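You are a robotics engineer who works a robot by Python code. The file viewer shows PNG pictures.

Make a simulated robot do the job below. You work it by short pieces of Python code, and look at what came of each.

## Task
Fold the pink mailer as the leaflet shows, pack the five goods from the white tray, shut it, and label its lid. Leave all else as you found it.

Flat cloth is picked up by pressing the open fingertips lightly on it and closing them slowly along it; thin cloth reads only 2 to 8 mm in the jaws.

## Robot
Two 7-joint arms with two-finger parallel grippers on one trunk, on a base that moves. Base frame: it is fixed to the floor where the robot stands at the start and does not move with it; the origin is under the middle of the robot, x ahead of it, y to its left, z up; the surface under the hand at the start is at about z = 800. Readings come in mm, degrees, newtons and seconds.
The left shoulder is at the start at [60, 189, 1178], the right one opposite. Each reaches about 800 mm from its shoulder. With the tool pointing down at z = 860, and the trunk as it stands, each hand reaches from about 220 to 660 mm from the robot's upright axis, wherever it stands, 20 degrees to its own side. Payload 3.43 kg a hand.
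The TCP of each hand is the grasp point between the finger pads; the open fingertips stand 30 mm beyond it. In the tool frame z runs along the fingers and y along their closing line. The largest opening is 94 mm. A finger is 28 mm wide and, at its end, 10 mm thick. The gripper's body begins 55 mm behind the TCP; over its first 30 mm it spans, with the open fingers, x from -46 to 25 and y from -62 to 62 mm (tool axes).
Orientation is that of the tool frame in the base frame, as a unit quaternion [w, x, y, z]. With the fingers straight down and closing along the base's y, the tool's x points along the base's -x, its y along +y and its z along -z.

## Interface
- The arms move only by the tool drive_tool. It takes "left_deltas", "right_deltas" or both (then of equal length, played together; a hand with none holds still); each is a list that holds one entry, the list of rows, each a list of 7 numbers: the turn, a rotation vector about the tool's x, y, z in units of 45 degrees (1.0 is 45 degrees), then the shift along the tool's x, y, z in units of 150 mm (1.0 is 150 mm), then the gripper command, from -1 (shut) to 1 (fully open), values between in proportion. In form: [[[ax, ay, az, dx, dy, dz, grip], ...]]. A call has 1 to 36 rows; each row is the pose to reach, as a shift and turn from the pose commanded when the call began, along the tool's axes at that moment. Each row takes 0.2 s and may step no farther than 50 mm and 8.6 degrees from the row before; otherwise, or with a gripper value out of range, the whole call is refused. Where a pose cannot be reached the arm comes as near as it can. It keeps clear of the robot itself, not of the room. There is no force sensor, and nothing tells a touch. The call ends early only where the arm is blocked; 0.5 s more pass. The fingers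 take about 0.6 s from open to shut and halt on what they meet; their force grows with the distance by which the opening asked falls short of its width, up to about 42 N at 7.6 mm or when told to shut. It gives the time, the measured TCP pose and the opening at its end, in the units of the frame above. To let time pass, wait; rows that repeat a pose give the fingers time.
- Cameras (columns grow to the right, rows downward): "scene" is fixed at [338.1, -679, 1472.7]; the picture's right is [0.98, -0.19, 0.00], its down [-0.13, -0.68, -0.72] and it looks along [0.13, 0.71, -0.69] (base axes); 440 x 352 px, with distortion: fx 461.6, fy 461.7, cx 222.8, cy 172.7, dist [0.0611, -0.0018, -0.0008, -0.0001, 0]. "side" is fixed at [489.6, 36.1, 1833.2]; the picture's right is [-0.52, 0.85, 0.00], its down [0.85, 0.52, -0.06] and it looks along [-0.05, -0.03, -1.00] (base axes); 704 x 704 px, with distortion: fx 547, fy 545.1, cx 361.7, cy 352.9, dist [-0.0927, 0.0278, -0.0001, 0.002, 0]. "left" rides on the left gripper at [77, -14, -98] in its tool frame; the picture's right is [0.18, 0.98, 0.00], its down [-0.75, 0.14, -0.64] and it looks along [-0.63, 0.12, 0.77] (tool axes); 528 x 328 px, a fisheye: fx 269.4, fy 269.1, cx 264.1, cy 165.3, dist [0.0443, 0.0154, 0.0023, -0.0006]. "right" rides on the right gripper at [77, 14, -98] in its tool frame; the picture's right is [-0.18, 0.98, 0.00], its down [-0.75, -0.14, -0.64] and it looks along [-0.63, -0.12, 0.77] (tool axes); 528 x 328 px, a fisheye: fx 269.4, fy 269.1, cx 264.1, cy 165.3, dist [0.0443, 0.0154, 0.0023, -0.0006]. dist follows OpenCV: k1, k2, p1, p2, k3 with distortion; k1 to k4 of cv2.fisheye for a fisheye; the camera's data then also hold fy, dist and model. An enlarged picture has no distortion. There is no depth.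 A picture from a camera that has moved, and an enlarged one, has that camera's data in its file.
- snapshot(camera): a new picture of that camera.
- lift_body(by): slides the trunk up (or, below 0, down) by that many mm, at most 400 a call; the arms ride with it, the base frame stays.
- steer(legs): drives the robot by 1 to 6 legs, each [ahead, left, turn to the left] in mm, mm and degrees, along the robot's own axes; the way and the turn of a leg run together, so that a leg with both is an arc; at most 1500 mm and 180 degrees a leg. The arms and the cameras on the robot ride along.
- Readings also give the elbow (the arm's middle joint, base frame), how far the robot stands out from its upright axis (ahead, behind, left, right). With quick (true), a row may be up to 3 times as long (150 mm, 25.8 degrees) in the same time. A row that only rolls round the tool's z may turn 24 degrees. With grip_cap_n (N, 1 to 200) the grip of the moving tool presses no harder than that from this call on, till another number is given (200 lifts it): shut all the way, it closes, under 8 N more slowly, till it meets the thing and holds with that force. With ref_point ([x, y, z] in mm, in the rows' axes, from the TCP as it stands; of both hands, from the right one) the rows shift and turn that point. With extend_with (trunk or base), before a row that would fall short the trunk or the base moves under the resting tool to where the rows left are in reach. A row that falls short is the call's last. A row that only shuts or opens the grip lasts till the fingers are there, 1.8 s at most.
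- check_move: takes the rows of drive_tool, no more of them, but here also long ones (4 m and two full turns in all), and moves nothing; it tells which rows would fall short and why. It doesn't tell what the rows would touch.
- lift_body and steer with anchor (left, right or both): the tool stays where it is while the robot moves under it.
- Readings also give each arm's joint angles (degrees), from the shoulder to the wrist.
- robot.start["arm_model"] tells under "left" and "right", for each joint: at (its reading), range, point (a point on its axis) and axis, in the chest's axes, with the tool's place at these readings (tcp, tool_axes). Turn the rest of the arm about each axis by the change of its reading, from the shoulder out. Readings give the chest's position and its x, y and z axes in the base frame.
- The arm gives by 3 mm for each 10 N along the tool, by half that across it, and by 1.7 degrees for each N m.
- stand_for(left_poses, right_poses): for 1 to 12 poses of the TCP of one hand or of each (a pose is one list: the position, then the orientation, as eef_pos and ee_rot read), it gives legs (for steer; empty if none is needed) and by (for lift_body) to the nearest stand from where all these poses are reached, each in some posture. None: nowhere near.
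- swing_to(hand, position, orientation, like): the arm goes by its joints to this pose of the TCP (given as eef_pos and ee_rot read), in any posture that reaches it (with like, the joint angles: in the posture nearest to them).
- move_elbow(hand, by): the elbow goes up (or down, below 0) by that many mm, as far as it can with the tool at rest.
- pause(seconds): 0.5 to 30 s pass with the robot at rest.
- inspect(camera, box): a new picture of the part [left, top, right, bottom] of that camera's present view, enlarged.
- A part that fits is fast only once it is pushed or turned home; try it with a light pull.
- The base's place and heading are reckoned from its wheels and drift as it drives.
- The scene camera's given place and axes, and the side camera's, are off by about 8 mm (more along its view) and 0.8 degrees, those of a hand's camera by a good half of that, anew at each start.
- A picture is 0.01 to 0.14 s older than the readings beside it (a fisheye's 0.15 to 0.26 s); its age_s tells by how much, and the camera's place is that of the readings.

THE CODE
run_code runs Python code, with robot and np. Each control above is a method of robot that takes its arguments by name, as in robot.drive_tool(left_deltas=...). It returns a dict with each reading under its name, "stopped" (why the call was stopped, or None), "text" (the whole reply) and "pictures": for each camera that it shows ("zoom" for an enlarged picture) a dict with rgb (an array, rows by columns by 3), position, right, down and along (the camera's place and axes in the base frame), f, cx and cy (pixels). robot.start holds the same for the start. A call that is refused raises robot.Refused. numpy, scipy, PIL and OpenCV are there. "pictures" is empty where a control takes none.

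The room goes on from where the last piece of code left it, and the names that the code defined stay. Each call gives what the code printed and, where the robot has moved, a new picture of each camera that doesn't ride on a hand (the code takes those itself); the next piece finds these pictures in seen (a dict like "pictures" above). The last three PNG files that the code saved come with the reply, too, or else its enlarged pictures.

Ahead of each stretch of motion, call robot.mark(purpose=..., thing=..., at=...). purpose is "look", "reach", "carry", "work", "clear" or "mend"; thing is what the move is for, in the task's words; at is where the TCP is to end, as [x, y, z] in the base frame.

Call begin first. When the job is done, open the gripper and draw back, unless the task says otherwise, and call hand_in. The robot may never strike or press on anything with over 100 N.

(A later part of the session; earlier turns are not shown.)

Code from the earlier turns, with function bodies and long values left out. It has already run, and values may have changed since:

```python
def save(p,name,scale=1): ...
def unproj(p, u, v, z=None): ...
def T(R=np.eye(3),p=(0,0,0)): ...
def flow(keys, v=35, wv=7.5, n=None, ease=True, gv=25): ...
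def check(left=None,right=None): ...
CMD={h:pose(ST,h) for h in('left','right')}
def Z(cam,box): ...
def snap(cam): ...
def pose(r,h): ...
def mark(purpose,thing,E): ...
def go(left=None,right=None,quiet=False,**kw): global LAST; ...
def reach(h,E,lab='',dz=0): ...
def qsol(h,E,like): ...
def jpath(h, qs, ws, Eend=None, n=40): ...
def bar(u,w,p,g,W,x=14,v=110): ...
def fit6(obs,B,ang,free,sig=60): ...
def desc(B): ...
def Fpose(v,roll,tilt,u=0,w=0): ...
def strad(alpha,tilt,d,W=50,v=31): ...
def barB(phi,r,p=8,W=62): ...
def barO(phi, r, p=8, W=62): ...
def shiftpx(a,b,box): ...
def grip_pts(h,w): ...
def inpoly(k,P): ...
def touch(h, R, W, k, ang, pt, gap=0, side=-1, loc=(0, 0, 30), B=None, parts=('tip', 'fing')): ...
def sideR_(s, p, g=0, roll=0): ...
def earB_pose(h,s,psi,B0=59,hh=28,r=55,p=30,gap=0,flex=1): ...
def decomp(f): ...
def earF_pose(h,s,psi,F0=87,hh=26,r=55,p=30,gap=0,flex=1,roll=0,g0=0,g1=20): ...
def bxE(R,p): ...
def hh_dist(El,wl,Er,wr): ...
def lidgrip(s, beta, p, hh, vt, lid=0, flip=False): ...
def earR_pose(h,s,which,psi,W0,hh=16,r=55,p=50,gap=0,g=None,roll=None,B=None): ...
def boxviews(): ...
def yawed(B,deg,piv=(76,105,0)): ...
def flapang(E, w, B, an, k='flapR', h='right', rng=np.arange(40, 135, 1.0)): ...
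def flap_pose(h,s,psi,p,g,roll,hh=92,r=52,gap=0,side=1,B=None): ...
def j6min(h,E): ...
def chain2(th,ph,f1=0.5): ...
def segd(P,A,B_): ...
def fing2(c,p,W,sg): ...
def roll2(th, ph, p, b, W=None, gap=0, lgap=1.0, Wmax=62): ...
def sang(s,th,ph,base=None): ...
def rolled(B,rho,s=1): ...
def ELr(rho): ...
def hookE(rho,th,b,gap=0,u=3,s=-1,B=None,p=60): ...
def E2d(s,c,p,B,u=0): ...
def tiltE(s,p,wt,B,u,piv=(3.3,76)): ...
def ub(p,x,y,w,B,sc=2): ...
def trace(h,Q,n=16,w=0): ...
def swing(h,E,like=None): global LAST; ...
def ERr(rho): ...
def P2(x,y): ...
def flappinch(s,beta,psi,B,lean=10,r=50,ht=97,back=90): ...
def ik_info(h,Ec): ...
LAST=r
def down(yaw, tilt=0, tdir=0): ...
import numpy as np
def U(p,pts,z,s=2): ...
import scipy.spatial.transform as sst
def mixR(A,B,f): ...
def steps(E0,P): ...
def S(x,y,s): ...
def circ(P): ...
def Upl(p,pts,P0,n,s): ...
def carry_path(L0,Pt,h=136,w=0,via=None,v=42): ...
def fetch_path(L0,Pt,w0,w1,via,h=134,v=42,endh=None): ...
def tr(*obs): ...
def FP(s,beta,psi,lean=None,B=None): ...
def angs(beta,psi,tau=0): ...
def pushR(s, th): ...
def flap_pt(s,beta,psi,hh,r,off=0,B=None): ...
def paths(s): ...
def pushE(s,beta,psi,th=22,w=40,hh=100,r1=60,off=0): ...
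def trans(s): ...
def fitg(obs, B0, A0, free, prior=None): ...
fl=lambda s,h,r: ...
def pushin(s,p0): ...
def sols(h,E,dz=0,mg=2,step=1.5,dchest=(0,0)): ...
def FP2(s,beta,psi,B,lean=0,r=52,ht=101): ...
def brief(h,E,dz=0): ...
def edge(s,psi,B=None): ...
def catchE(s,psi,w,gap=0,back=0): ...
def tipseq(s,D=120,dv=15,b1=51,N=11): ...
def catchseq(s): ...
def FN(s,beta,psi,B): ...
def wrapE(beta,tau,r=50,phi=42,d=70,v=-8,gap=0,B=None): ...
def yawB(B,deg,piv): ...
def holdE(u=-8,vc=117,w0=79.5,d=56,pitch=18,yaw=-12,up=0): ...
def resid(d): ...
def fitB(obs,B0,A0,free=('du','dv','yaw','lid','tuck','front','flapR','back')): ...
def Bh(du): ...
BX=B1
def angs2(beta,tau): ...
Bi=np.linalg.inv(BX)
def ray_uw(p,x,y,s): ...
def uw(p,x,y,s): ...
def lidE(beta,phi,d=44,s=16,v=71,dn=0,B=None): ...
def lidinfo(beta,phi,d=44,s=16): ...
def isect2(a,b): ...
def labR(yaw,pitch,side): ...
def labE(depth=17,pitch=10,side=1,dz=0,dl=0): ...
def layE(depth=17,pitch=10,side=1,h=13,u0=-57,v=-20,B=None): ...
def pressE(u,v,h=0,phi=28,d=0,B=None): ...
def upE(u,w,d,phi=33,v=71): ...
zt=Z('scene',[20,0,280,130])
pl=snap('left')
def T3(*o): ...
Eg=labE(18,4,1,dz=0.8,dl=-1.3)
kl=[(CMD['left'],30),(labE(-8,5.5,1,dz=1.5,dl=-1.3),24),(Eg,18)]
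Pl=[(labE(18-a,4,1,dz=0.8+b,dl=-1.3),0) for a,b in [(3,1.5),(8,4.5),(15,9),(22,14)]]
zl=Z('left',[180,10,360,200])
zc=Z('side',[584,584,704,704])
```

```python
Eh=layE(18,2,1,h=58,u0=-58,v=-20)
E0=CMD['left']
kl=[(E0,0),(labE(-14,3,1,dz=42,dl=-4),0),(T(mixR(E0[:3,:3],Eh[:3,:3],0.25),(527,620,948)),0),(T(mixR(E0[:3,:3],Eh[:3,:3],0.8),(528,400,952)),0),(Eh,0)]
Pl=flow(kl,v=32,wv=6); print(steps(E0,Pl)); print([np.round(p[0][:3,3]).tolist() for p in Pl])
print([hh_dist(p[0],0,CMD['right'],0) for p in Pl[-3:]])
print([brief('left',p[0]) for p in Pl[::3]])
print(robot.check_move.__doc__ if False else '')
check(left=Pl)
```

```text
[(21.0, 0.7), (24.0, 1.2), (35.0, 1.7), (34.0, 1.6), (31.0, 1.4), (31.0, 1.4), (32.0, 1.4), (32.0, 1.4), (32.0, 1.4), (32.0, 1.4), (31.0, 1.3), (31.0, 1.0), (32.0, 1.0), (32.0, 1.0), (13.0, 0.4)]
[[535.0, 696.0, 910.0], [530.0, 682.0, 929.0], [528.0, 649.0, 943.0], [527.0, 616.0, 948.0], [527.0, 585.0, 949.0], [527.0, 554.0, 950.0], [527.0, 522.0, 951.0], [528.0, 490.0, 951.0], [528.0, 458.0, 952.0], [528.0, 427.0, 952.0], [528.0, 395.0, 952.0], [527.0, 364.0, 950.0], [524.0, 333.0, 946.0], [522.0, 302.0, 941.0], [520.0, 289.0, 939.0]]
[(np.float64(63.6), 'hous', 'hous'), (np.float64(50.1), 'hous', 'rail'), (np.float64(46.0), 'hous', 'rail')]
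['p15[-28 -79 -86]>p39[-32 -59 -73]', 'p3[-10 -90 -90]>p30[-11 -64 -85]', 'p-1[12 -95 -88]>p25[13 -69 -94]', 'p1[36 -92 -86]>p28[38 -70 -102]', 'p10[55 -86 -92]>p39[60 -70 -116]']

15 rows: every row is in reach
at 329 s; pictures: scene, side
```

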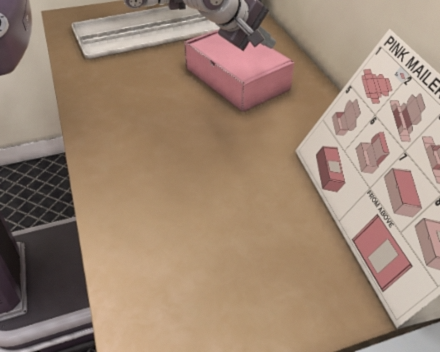

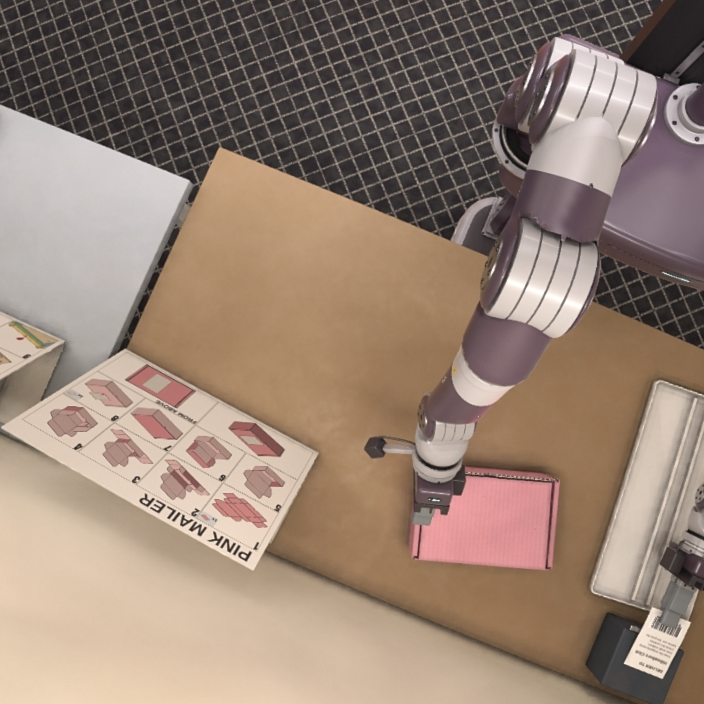

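```python
mark('carry','label',Pl[-1][0])
r_=go(left=Pl)
pl=snap('left'); pr=snap('right'); z1=Z('scene',[175,0,315,112]); z2=Z('side',[385,415,605,635])
save(z1,'a.png',2); save(z2,'b.png'); save(pl,'c.png',2)
```

```text
left box [-69.9 -20.2 137.4] err [ 0.1 -0.2  0.3] rot [0.2 0.1 0.1] w 0.1 q [ -46   63   60   34   66  -78 -111]
right box [ -25.8 -121.5  175.1] err [-0.2 -1.5 -0.2] rot [-0.2  0.4  0.2] w 0.2 q [ -4  37  41  78 -23 -25 -78]
t 332.9 chest z 1225.9 stopped None
at 333 s; pictures: scene, side, a.png, b.png, c.png
```

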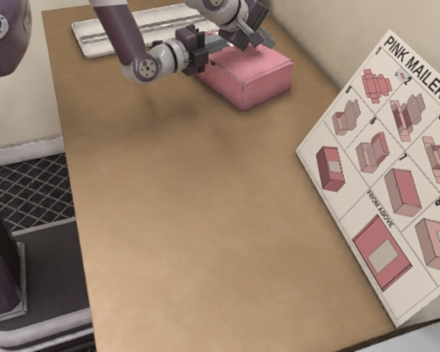

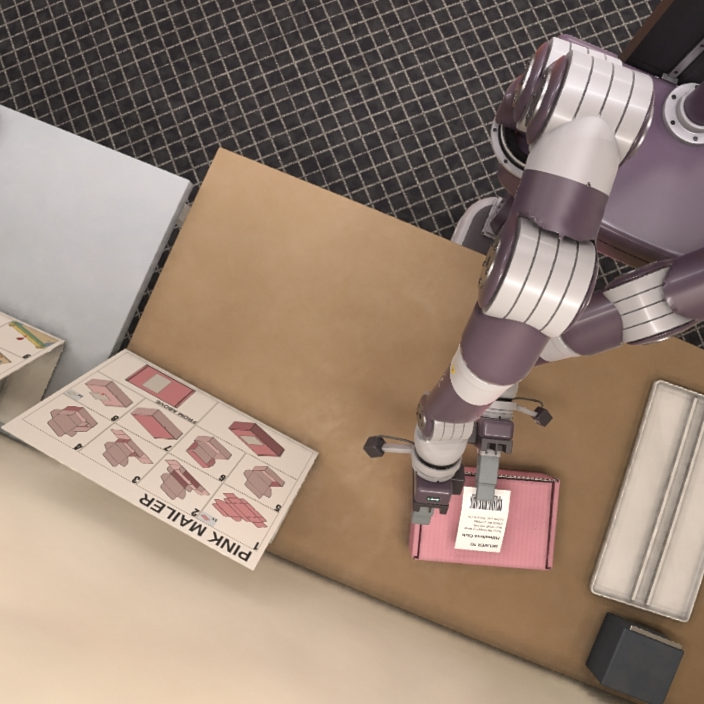

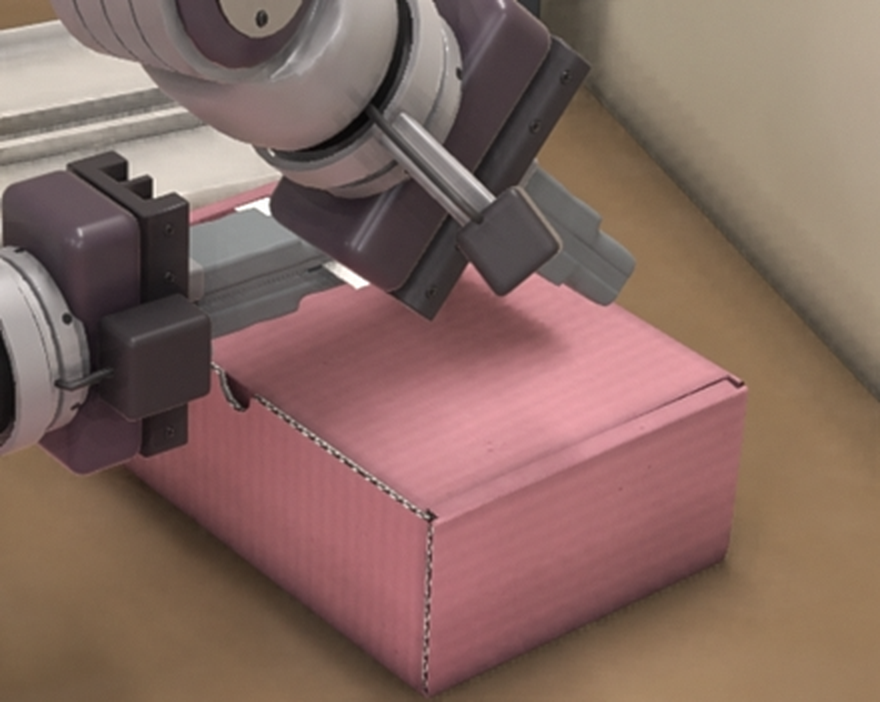

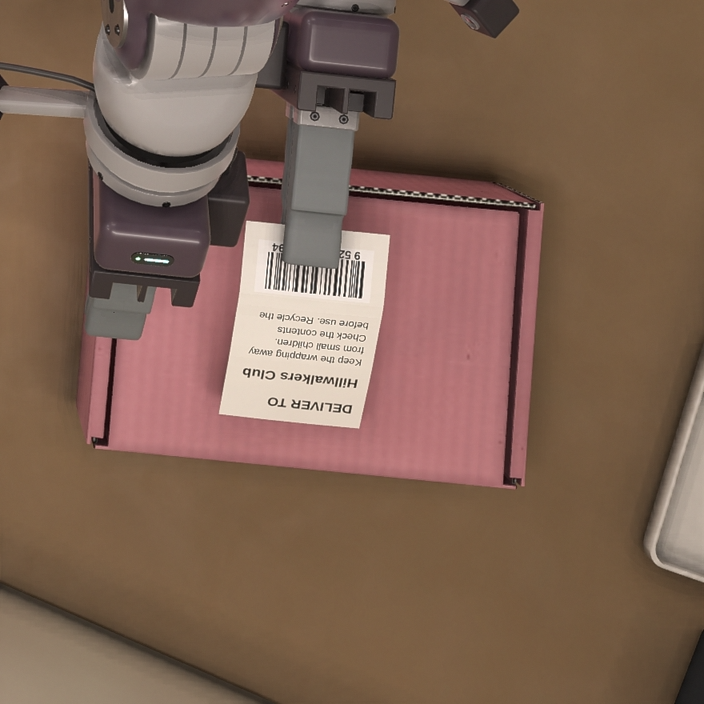

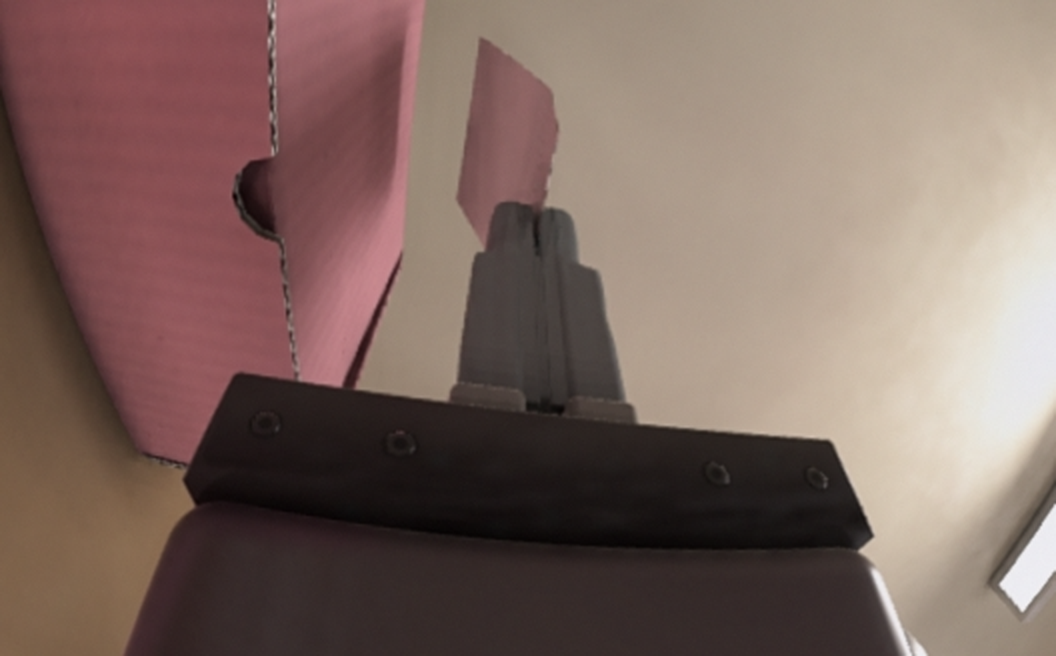

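```python
def tb(*o):
    q,e=tr(*o); return np.round((Bi@np.r_[q,1])[:3],1),np.round(e,1)
print('far left',tb((pl,481,38,2),(z2,359,428,1)))
print('far right',tb((pl,457,200,2),(z2,219,413,1)))
print('near left',tb((pl,559,125,2),(z2,390,234,1)))
print('near right',tb((z1,358,289,2),(z2,247,221,1)))
print('near left2',tb((z1,235,207,2),(z2,390,234,1)))
ub=lambda p,x,y,w: np.round((Bi@np.r_[unproj(p,x,y,801.5+w),1])[:3],1)
print('near at 136.5',ub(z2,390,234,136.5),ub(z2,247,221,136.5))
print('lid',[ub(z2,x,y,w) for x,y,w in [(519,211,75),(503,487,78),(107,449,78),(531,207,78),(543,204,79),(524,483,79),(89,441,79)]])
zl=Z('left',[200,5,320,140]); save(zl,'a.png',2); save(pr,'b.png',2)
```

```text
far left (array([ 46.5,  20.3, 108.1]), array([0.5, 0.5]))
far right (array([ 46.5, -54.4, 107. ]), array([1.5, 1.5]))
near left (array([-61.9,  22.1, 135.6]), array([1.5, 1.5]))
near right (array([-61.7, -55.1, 135.7]), array([0.5, 0.5]))
near left2 (array([-62.1,  19.8, 136.8]), array([0.6, 0.6]))
near at 136.5 [-62.5  20.3 136.5] [-62.3 -55.  136.4]
lid [array([-71.9, 109.3,  75.2]), array([ 79.3, 110.1,  78.1]), array([  79.1, -110.4,   77.7]), array([-75.1, 114.7,  78.2]), array([-77.6, 120.9,  79.2]), array([ 75.7, 121.1,  79.1]), array([  75.4, -120.8,   78.7])]
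at 333 s; pictures: a.png, b.png
```

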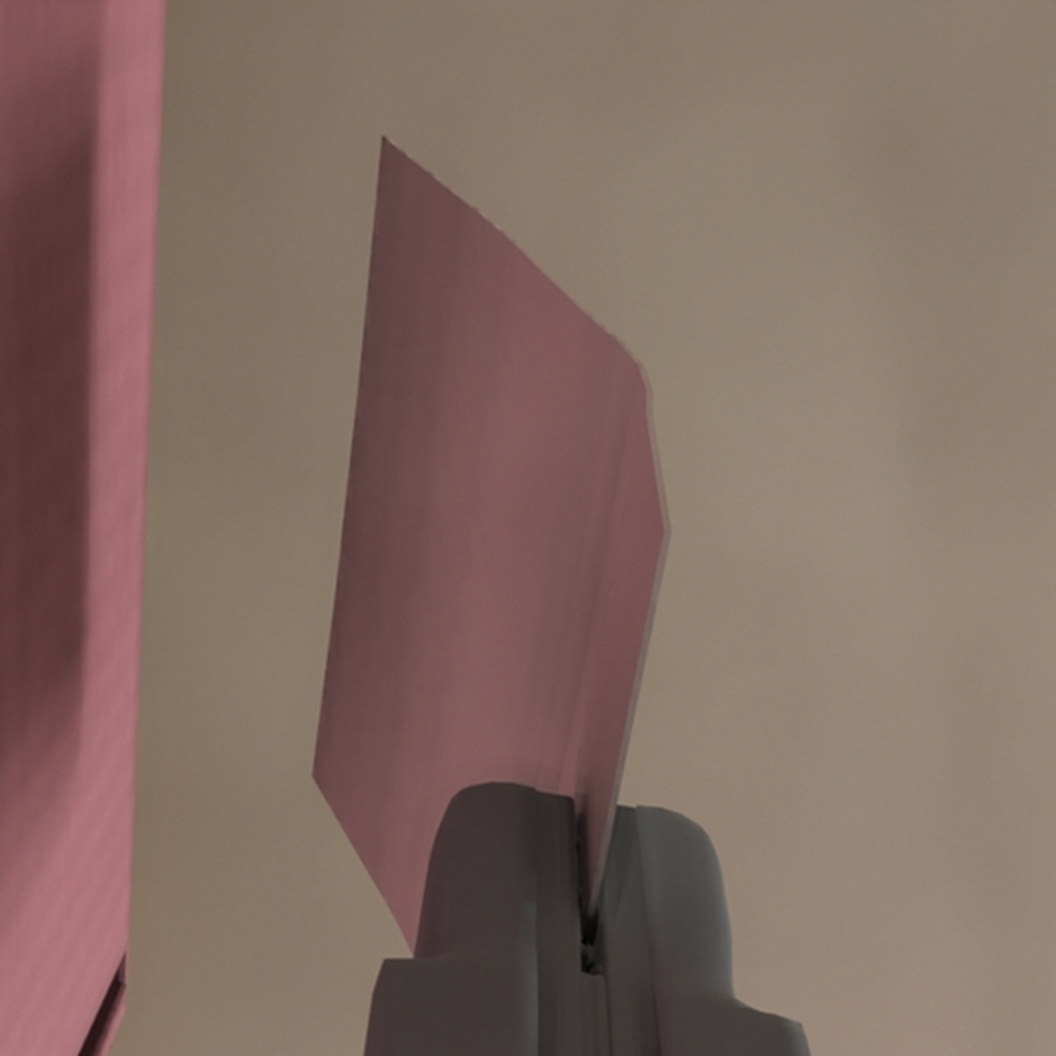

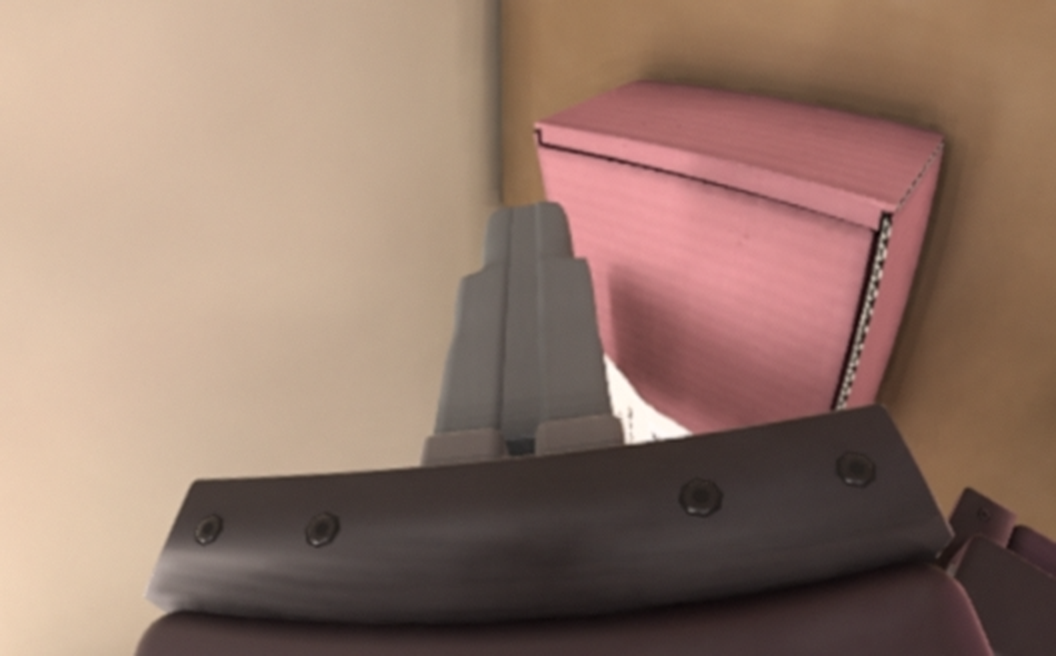

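```python
def lay(du,w,pitch,dv=-2.8,d=0):
    # fingertip mid-plane at u=-40+du, height w; lower finger stays put when jaws open
    R=labR(0,pitch,1); return BX@T(R,np.array([-40+du,-20+dv,w])-30*R[:,2]+R[:,1]*d/2)
print(np.round(Bi@CMD['left']@np.array([0,0,30,1]),1))
Pl=[(lay(du,w,p,dv),0) for du,w,p,dv in [(4,130,2,-1.5),(9,120,2,-2.8),(11.3,112,2,-2.8),(11.3,106,2.3,-2.8),(9.8,100,4,-2.8),(8.2,94.5,6.5,-2.8),(7.2,91,8,-2.8)]]
print(steps(CMD['left'],Pl))
mark('carry','label',Pl[-1][0])
r_=go(left=Pl)
pl=snap('left'); z1=Z('scene',[175,0,315,112]); z2=Z('side',[405,440,565,600]); zl=Z('left',[190,5,330,150])
save(z1,'a.png',2); save(z2,'b.png'); save(zl,'c.png',2)
```

```text
[-40. -20. 136.   1.]
[(7.0, 0.0), (11.0, 0.0), (8.0, 0.0), (6.0, 0.3), (5.0, 1.7), (4.0, 2.5), (3.0, 1.5)]
left box [-63.9 -22.7  95.4] err [-1.3  0.1  0.2] rot [-0.1 -0.   0.2] w 0.1 q [ -45   70   55   31   67  -72 -112]
right box [ -25.7 -121.5  175. ] err [-0.1 -1.5 -0.3] rot [-0.2  0.4  0.2] w 0.2 q [ -4  37  41  78 -23 -25 -78]
t 334.9 chest z 1225.9 stopped None
at 335 s; pictures: scene, side, a.png, b.png, c.png
```

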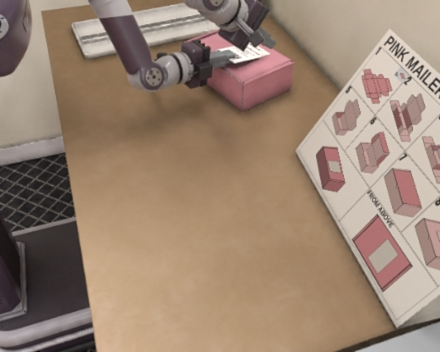

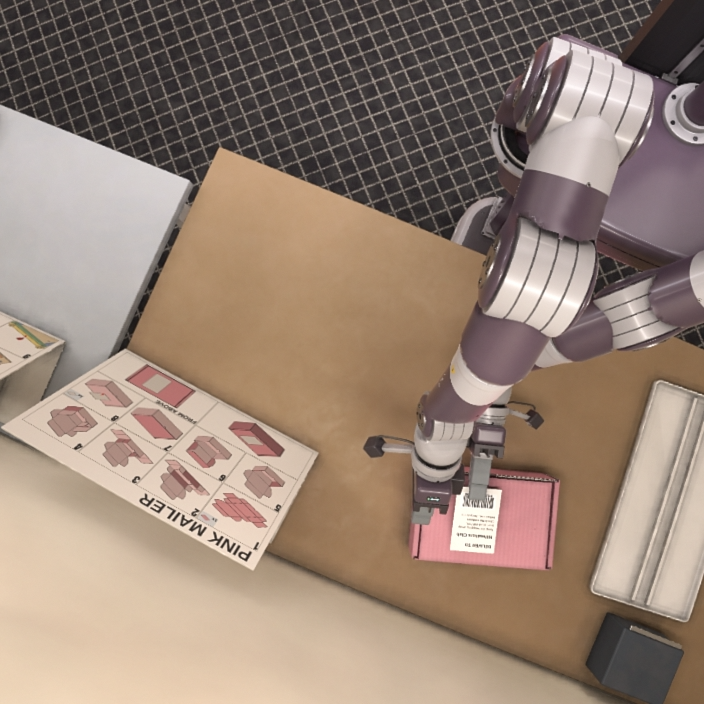

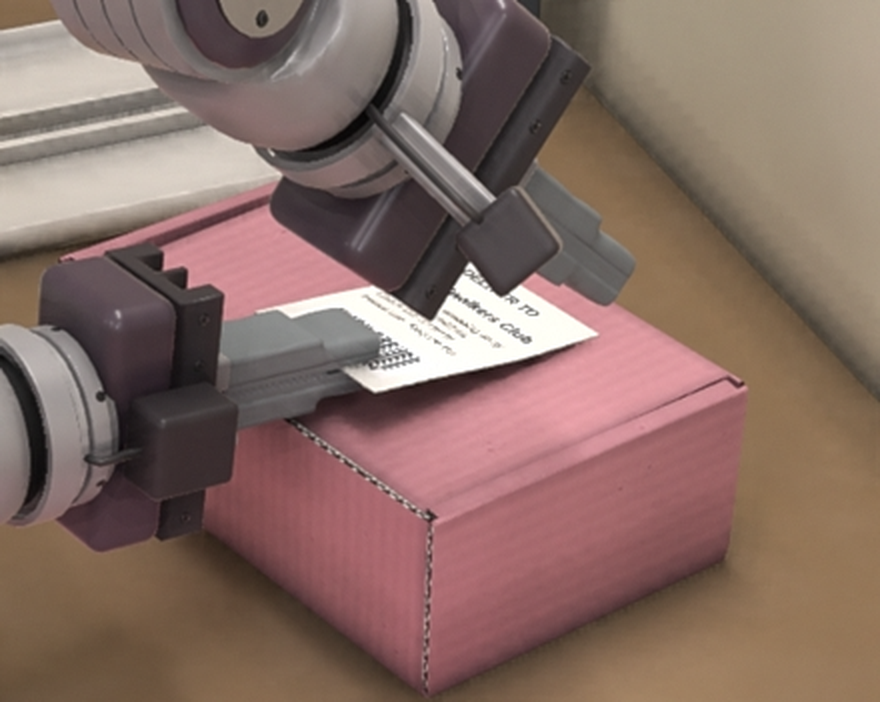

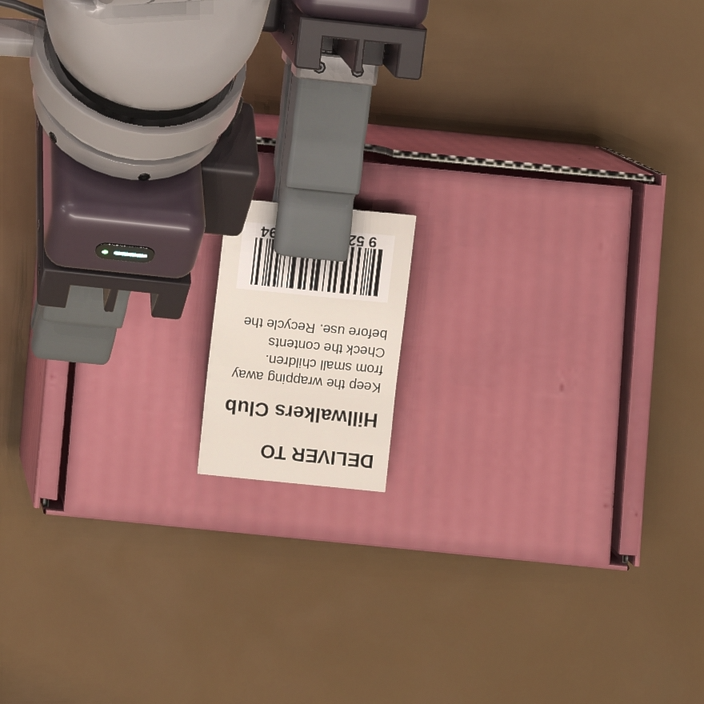

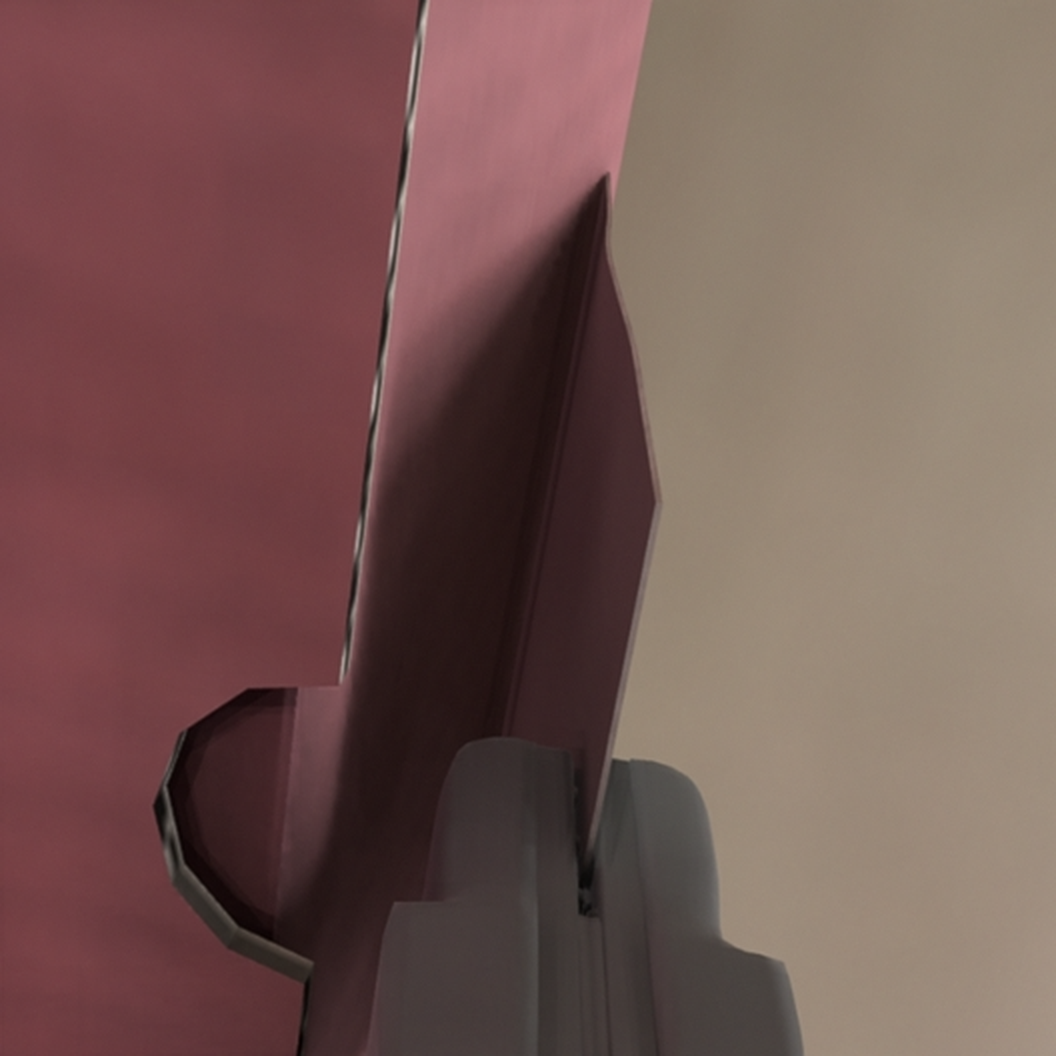

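```python
print('far',ub(z2,385,492,78),ub(z2,197,474,78),'near',ub(z2,416,215,94))
print('lid',[ub(z2,x,y,w) for x,y,w in [(631,186,75),(610,565,78),(64,514,78)]])
print(tb((z1,599,335,2),(z2,385,492,1))[0],tb((z1,599,335,2),(z2,197,474,1)),tb((zl,609,173,2),(z2,385,492,1)),tb((zl,661,500,2),(z2,416,215,1)))
def pressY(u,v,h=0,phi=38,az=0):
    E=np.linalg.inv(BX)@pressE(0,0,h,phi)
    Rz=T(sst.Rotation.from_euler('z',az,degrees=True).as_matrix(),(u,v,0))
    return BX@Rz@E
Lopen=lay(7.2,91,8,d=10)
for az in (0,15,25,35):
    for phi in (36,40,45):
        E=pressY(44,-20,0,phi,az); print(az,phi,brief('right',E),hh_dist(Lopen,10,E,0))
```

```text
far [58.1 18.1 77.9] [ 58.  -57.8  77.8] near [-55.2  17.7  94. ]
lid [array([-71.8, 109. ,  75.2]), array([ 78.3, 110.1,  78.1]), array([  78.6, -109.6,   77.7])]
[89.1 12.5 34.8] (array([ 58.2, -57.4,  76.6]), array([0.2, 0.2])) (array([58.2, 18.8, 78. ]), array([0.8, 0.8])) (array([-54.8,  18.8,  93.1]), array([0.9, 0.9]))
0 36 p39[11 -4 -100]>p42[31 -1 -120] (np.float64(13.1), 'tip+', 'rail')
0 40 p34[4 -12 -93]>p48[119 -1 151] (np.float64(7.1), 'tip+', 'rail')
0 45 p31[3 -20 -91]>p51[36 -1 -125] (np.float64(1.3), 'tip+', 'rail')
15 36 p39[-73 -10 -31]>p48[-119 -11 15] (np.float64(12.6), 'tip+', 'rail')
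15 40 p36[-49 -15 -55]>p52[-119 -13 15] (np.float64(6.8), 'tip+', 'rail')
15 45 p33[-37 -22 -68]>p55[-109 -13 6] (np.float64(0.8), 'tip+', 'rail')
25 36 p42[-97 -17 -17]>p49[-119 -19 5] (np.float64(12.7), 'tip+', 'rail')
25 40 p39[-78 -19 -37]>p54[-118 -21 5] (np.float64(6.8), 'tip+', 'rail')
25 45 p34[-60 -25 -56]>p57[-111 -23 0] (np.float64(1.3), 'tip+', 'rail')
35 36 p45[-110 -24 -13]>p49[-119 -26 -4] (np.float64(15.6), 'tip+', 'rail')
35 40 p42[-96 -26 -28]>p54[-118 -29 -4] (np.float64(12.7), 'tip+', 'rail')
35 45 p39[-83 -29 -42]>p60[-117 -33 -3] (np.float64(10.6), 'tip+', 'rail')
at 335 s; pictures: none, as the robot has not moved
```

```python
for v in (-28,-36,-42):
  for az in (15,22,30):
    for phi in (38,42):
        E=pressY(46,v,0,phi,az); print(v,az,phi,brief('right',E),hh_dist(Lopen,10,E,0))
```

```text
-28 15 38 p39[-66 -12 -38]>p49[-115 -12 11] (np.float64(9.9), 'tip+', 'rail')
-28 15 42 p36[-47 -17 -58]>p54[-115 -14 11] (np.float64(4.0), 'tip+', 'rail')
-28 22 38 p40[-84 -16 -28]>p51[-117 -18 6] (np.float64(10.0), 'tip+', 'rail')
-28 22 42 p37[-66 -20 -46]>p55[-116 -20 6] (np.float64(3.9), 'tip+', 'rail')
-28 30 38 p42[-96 -22 -23]>p52[-119 -25 1] (np.float64(14.5), 'tip+', 'rail')
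-28 30 42 p39[-82 -24 -39]>p57[-118 -28 1] (np.float64(12.4), 'tip+', 'rail')
-36 15 38 p39[-68 -12 -37]>p49[-115 -13 9] (np.float64(9.8), 'tip+', 'rail')
-36 15 42 p36[-49 -17 -57]>p54[-115 -14 10] (np.float64(3.9), 'tip+', 'rail')
-36 22 38 p40[-85 -17 -28]>p51[-117 -19 5] (np.float64(11.9), 'tip+', 'rail')
-36 22 42 p37[-67 -20 -46]>p57[-119 -22 9] (np.float64(8.5), 'tip+', 'rail')
-36 30 38 p43[-101 -22 -20]>p52[-119 -26 0] (np.float64(20.9), 'tip+', 'rail')
-36 30 42 p40[-86 -25 -35]>p57[-118 -28 0] (np.float64(19.5), 'tip+', 'rail')
-42 15 38 p39[-69 -13 -37]>p49[-115 -13 9] (np.float64(10.1), 'tip+', 'rail')
-42 15 42 p36[-51 -17 -56]>p55[-119 -15 14] (np.float64(4.9), 'tip+', 'rail')
-42 22 38 p40[-86 -17 -27]>p51[-117 -19 4] (np.float64(16.0), 'tip+', 'rail')
-42 22 42 p37[-68 -20 -45]>p57[-119 -22 8] (np.float64(14.2), 'tip+', 'rail')
-42 30 38 p43[-101 -23 -20]>p52[-119 -26 0] (np.float64(26.3), 'tip+', 'rail')
-42 30 42 p40[-86 -25 -35]>p57[-118 -29 0] (np.float64(25.0), 'tip+', 'rail')
at 335 s; pictures: none, as the robot has not moved
```

```python
Er0=CMD['right']
kr=[(Er0,0),(pressY(32,-70,38,44,20),0),(pressY(45,-36,10,42,28),0)]
Pr=flow(kr,v=25,wv=6)+[(pressY(45,-36,h,42,28),0) for h in (3,-1,-3.5)]
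print(steps(Er0,Pr)); print([hh_dist(CMD['left'],0,p[0],0)[0] for p in Pr]); print([brief('right',p[0]) for p in Pr[:-2]])
c_=check(right=Pr)
```

```text
[(11.0, 3.1), (18.0, 5.2), (18.0, 5.2), (19.0, 5.2), (20.0, 4.3), (22.0, 4.0), (9.0, 1.6), (7.0, 0.0), (4.0, 0.0), (2.0, 0.0)]
[np.float64(55.8), np.float64(55.9), np.float64(55.6), np.float64(53.5), np.float64(47.4), np.float64(34.1), np.float64(29.1), np.float64(23.7), np.float64(21.1), np.float64(19.7)]
['p25[-23 -30 -80]>p54[-91 -11 -9]', 'p28[-33 -27 -74]>p58[-113 -16 9]', 'p31[-45 -25 -66]>p60[-118 -20 11]', 'p34[-58 -24 -56]>p60[-119 -23 9]', 'p36[-67 -23 -50]>p58[-118 -25 5]', 'p39[-78 -23 -40]>p57[-117 -26 2]', 'p39[-80 -23 -39]>p57[-118 -27 2]', 'p39[-80 -23 -39]>p57[-118 -27 2]']
10 rows: every row is in reach
at 335 s; pictures: scene, side
```

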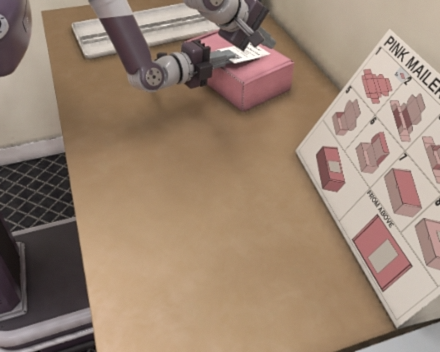

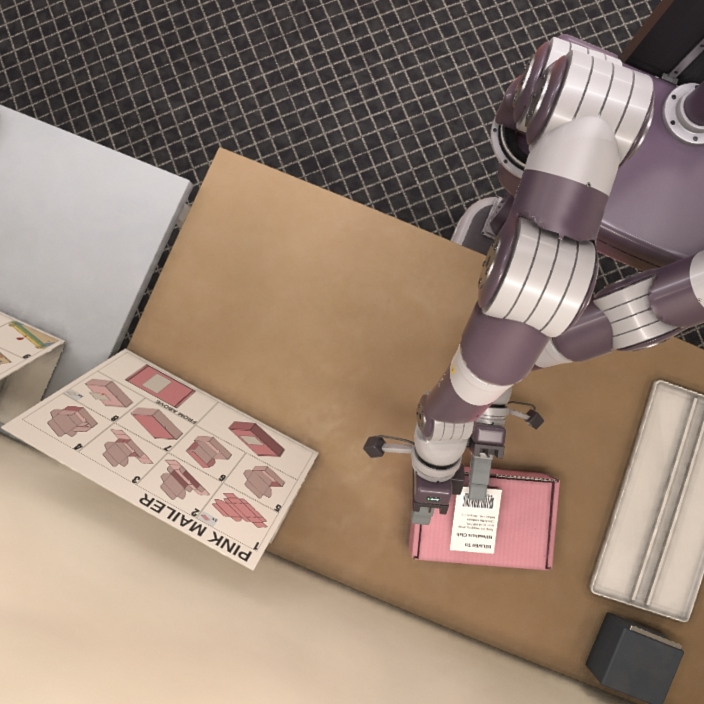

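```python
mark('work','label',Pr[-1][0])
r_=go(right=Pr)
pr=snap('right'); z1=Z('scene',[205,15,305,95]); zl=Z('left',[190,5,330,150]); zr=Z('right',[190,30,340,180])
save(z1,'a.png',2); save(zr,'b.png',2); save(zl,'c.png',2)
```

```text
left box [-63.8 -22.8  95.7] err [-1.3  0.   0.5] rot [-0.1 -0.   0.2] w 0.1 q [ -45   71   55   31   67  -72 -112]
right box [ 33.7 -45.  104.9] err [-0.1 -3.   1.6] rot [ 0.2 -0.2  0.2] w 0.2 q [ -8  70  12  66 -82 -24 -38]
t 337.2 chest z 1226.0 stopped None
at 337 s; pictures: scene, side, a.png, b.png, c.png
```

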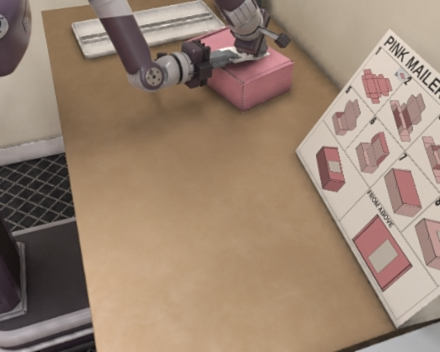

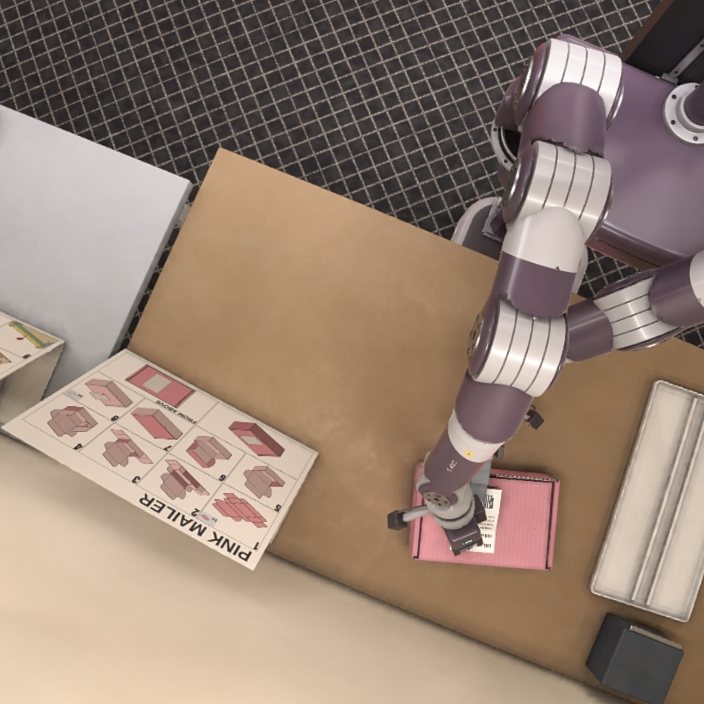

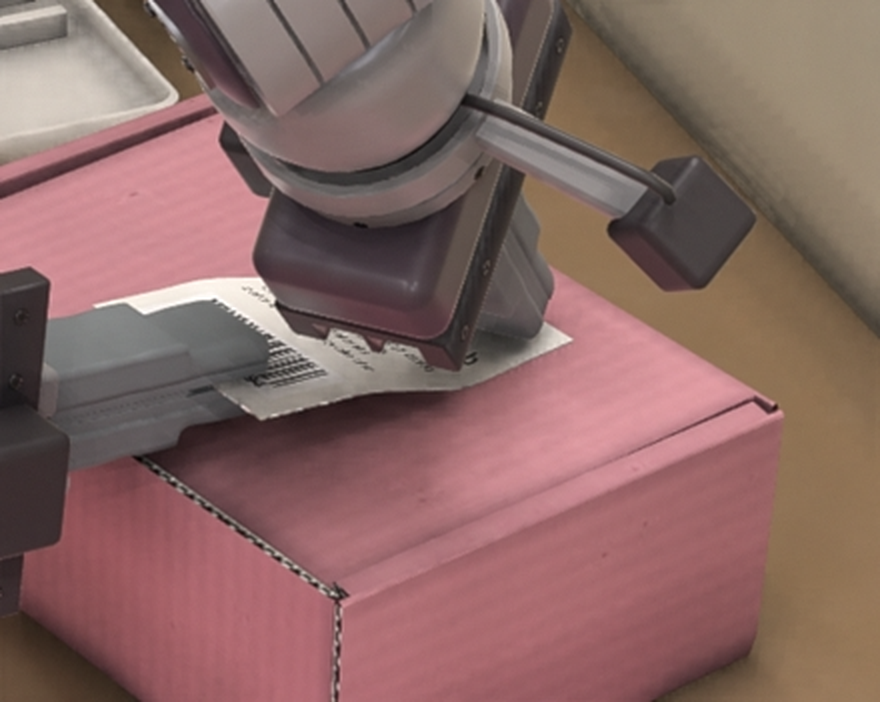

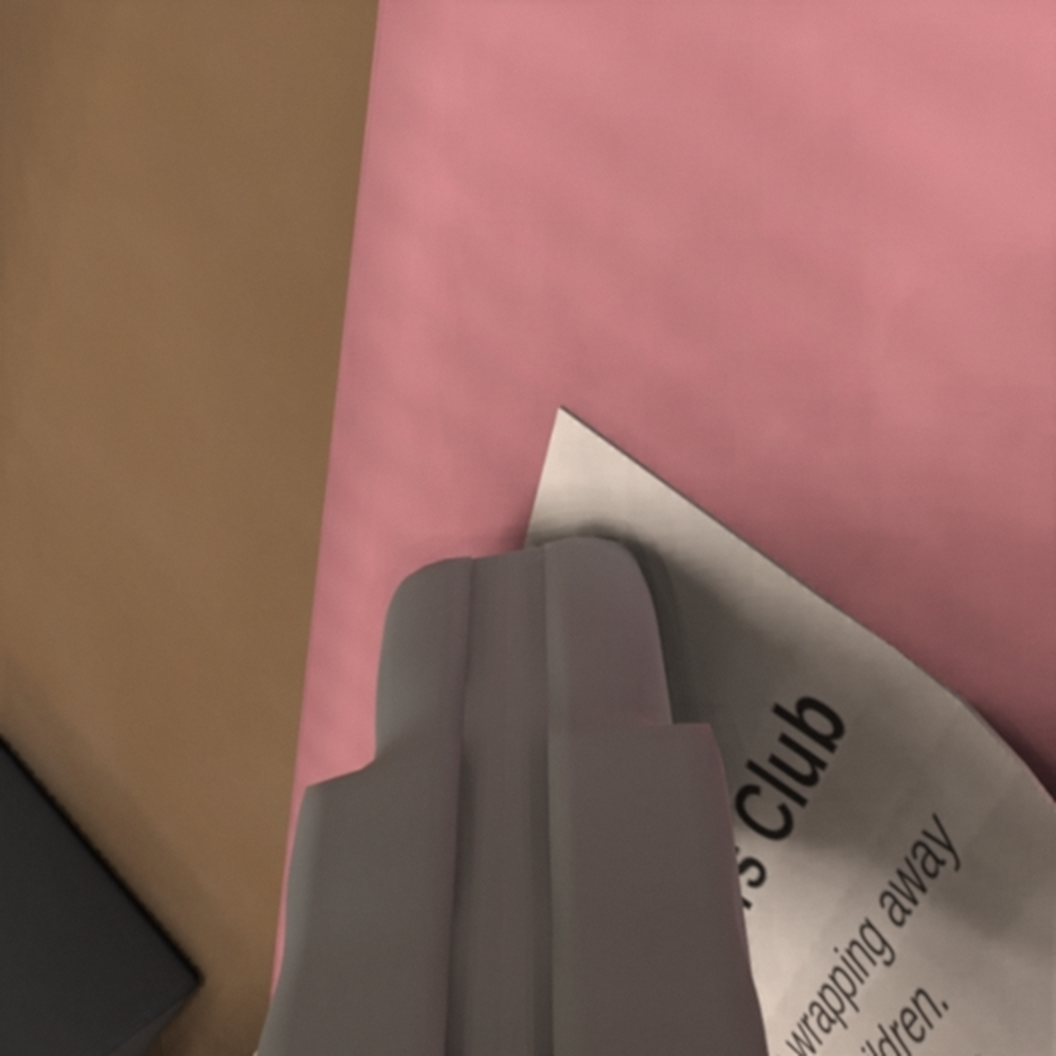

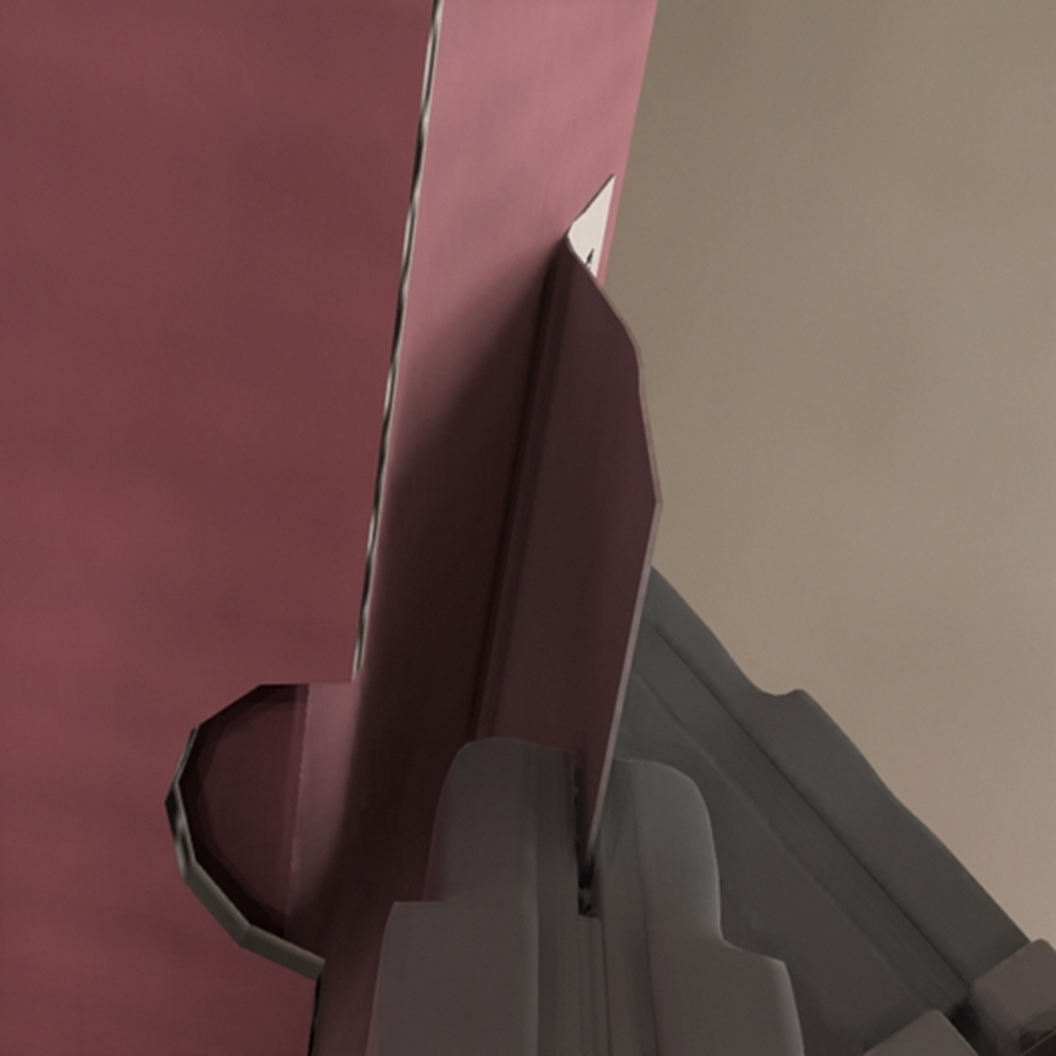

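```python
E0=CMD['left']; zt_=E0[:3,2]; yt_=E0[:3,1]
def mv(back,up): return T(E0[:3,:3],E0[:3,3]-zt_*back+yt_*up)
Pl=[(mv(0,0.5),7),(mv(0,2),7),(mv(3,2.2),7),(mv(10,2.2),7),(mv(21,2.2),7),(mv(34,2.5),7)]
Pr=[(pressY(45,-36,-5.5,42,28),0)]*len(Pl)
mark('clear','label',Pl[-1][0])
r_=go(left=Pl,right=Pr)
z1=Z('scene',[205,15,305,95]); zl=Z('left',[170,5,330,160]); z2=Z('side',[405,440,565,600])
save(z1,'a.png',2); save(z2,'b.png'); save(zl,'c.png',2)
```

```text
left box [-97.7 -22.4 102.8] err [-1.9  0.4  0.4] rot [-0.  -0.1 -0.1] w 6.4 q [ -49   65   59   35   70  -74 -110]
right box [ 33.8 -45.2 104.6] err [ 0.  -3.2  3.3] rot [ 0.2 -0.3  0.3] w 0.2 q [ -8  70  12  66 -82 -24 -38]
t 338.9 chest z 1224.3 stopped None
at 339 s; pictures: scene, side, a.png, b.png, c.png
```

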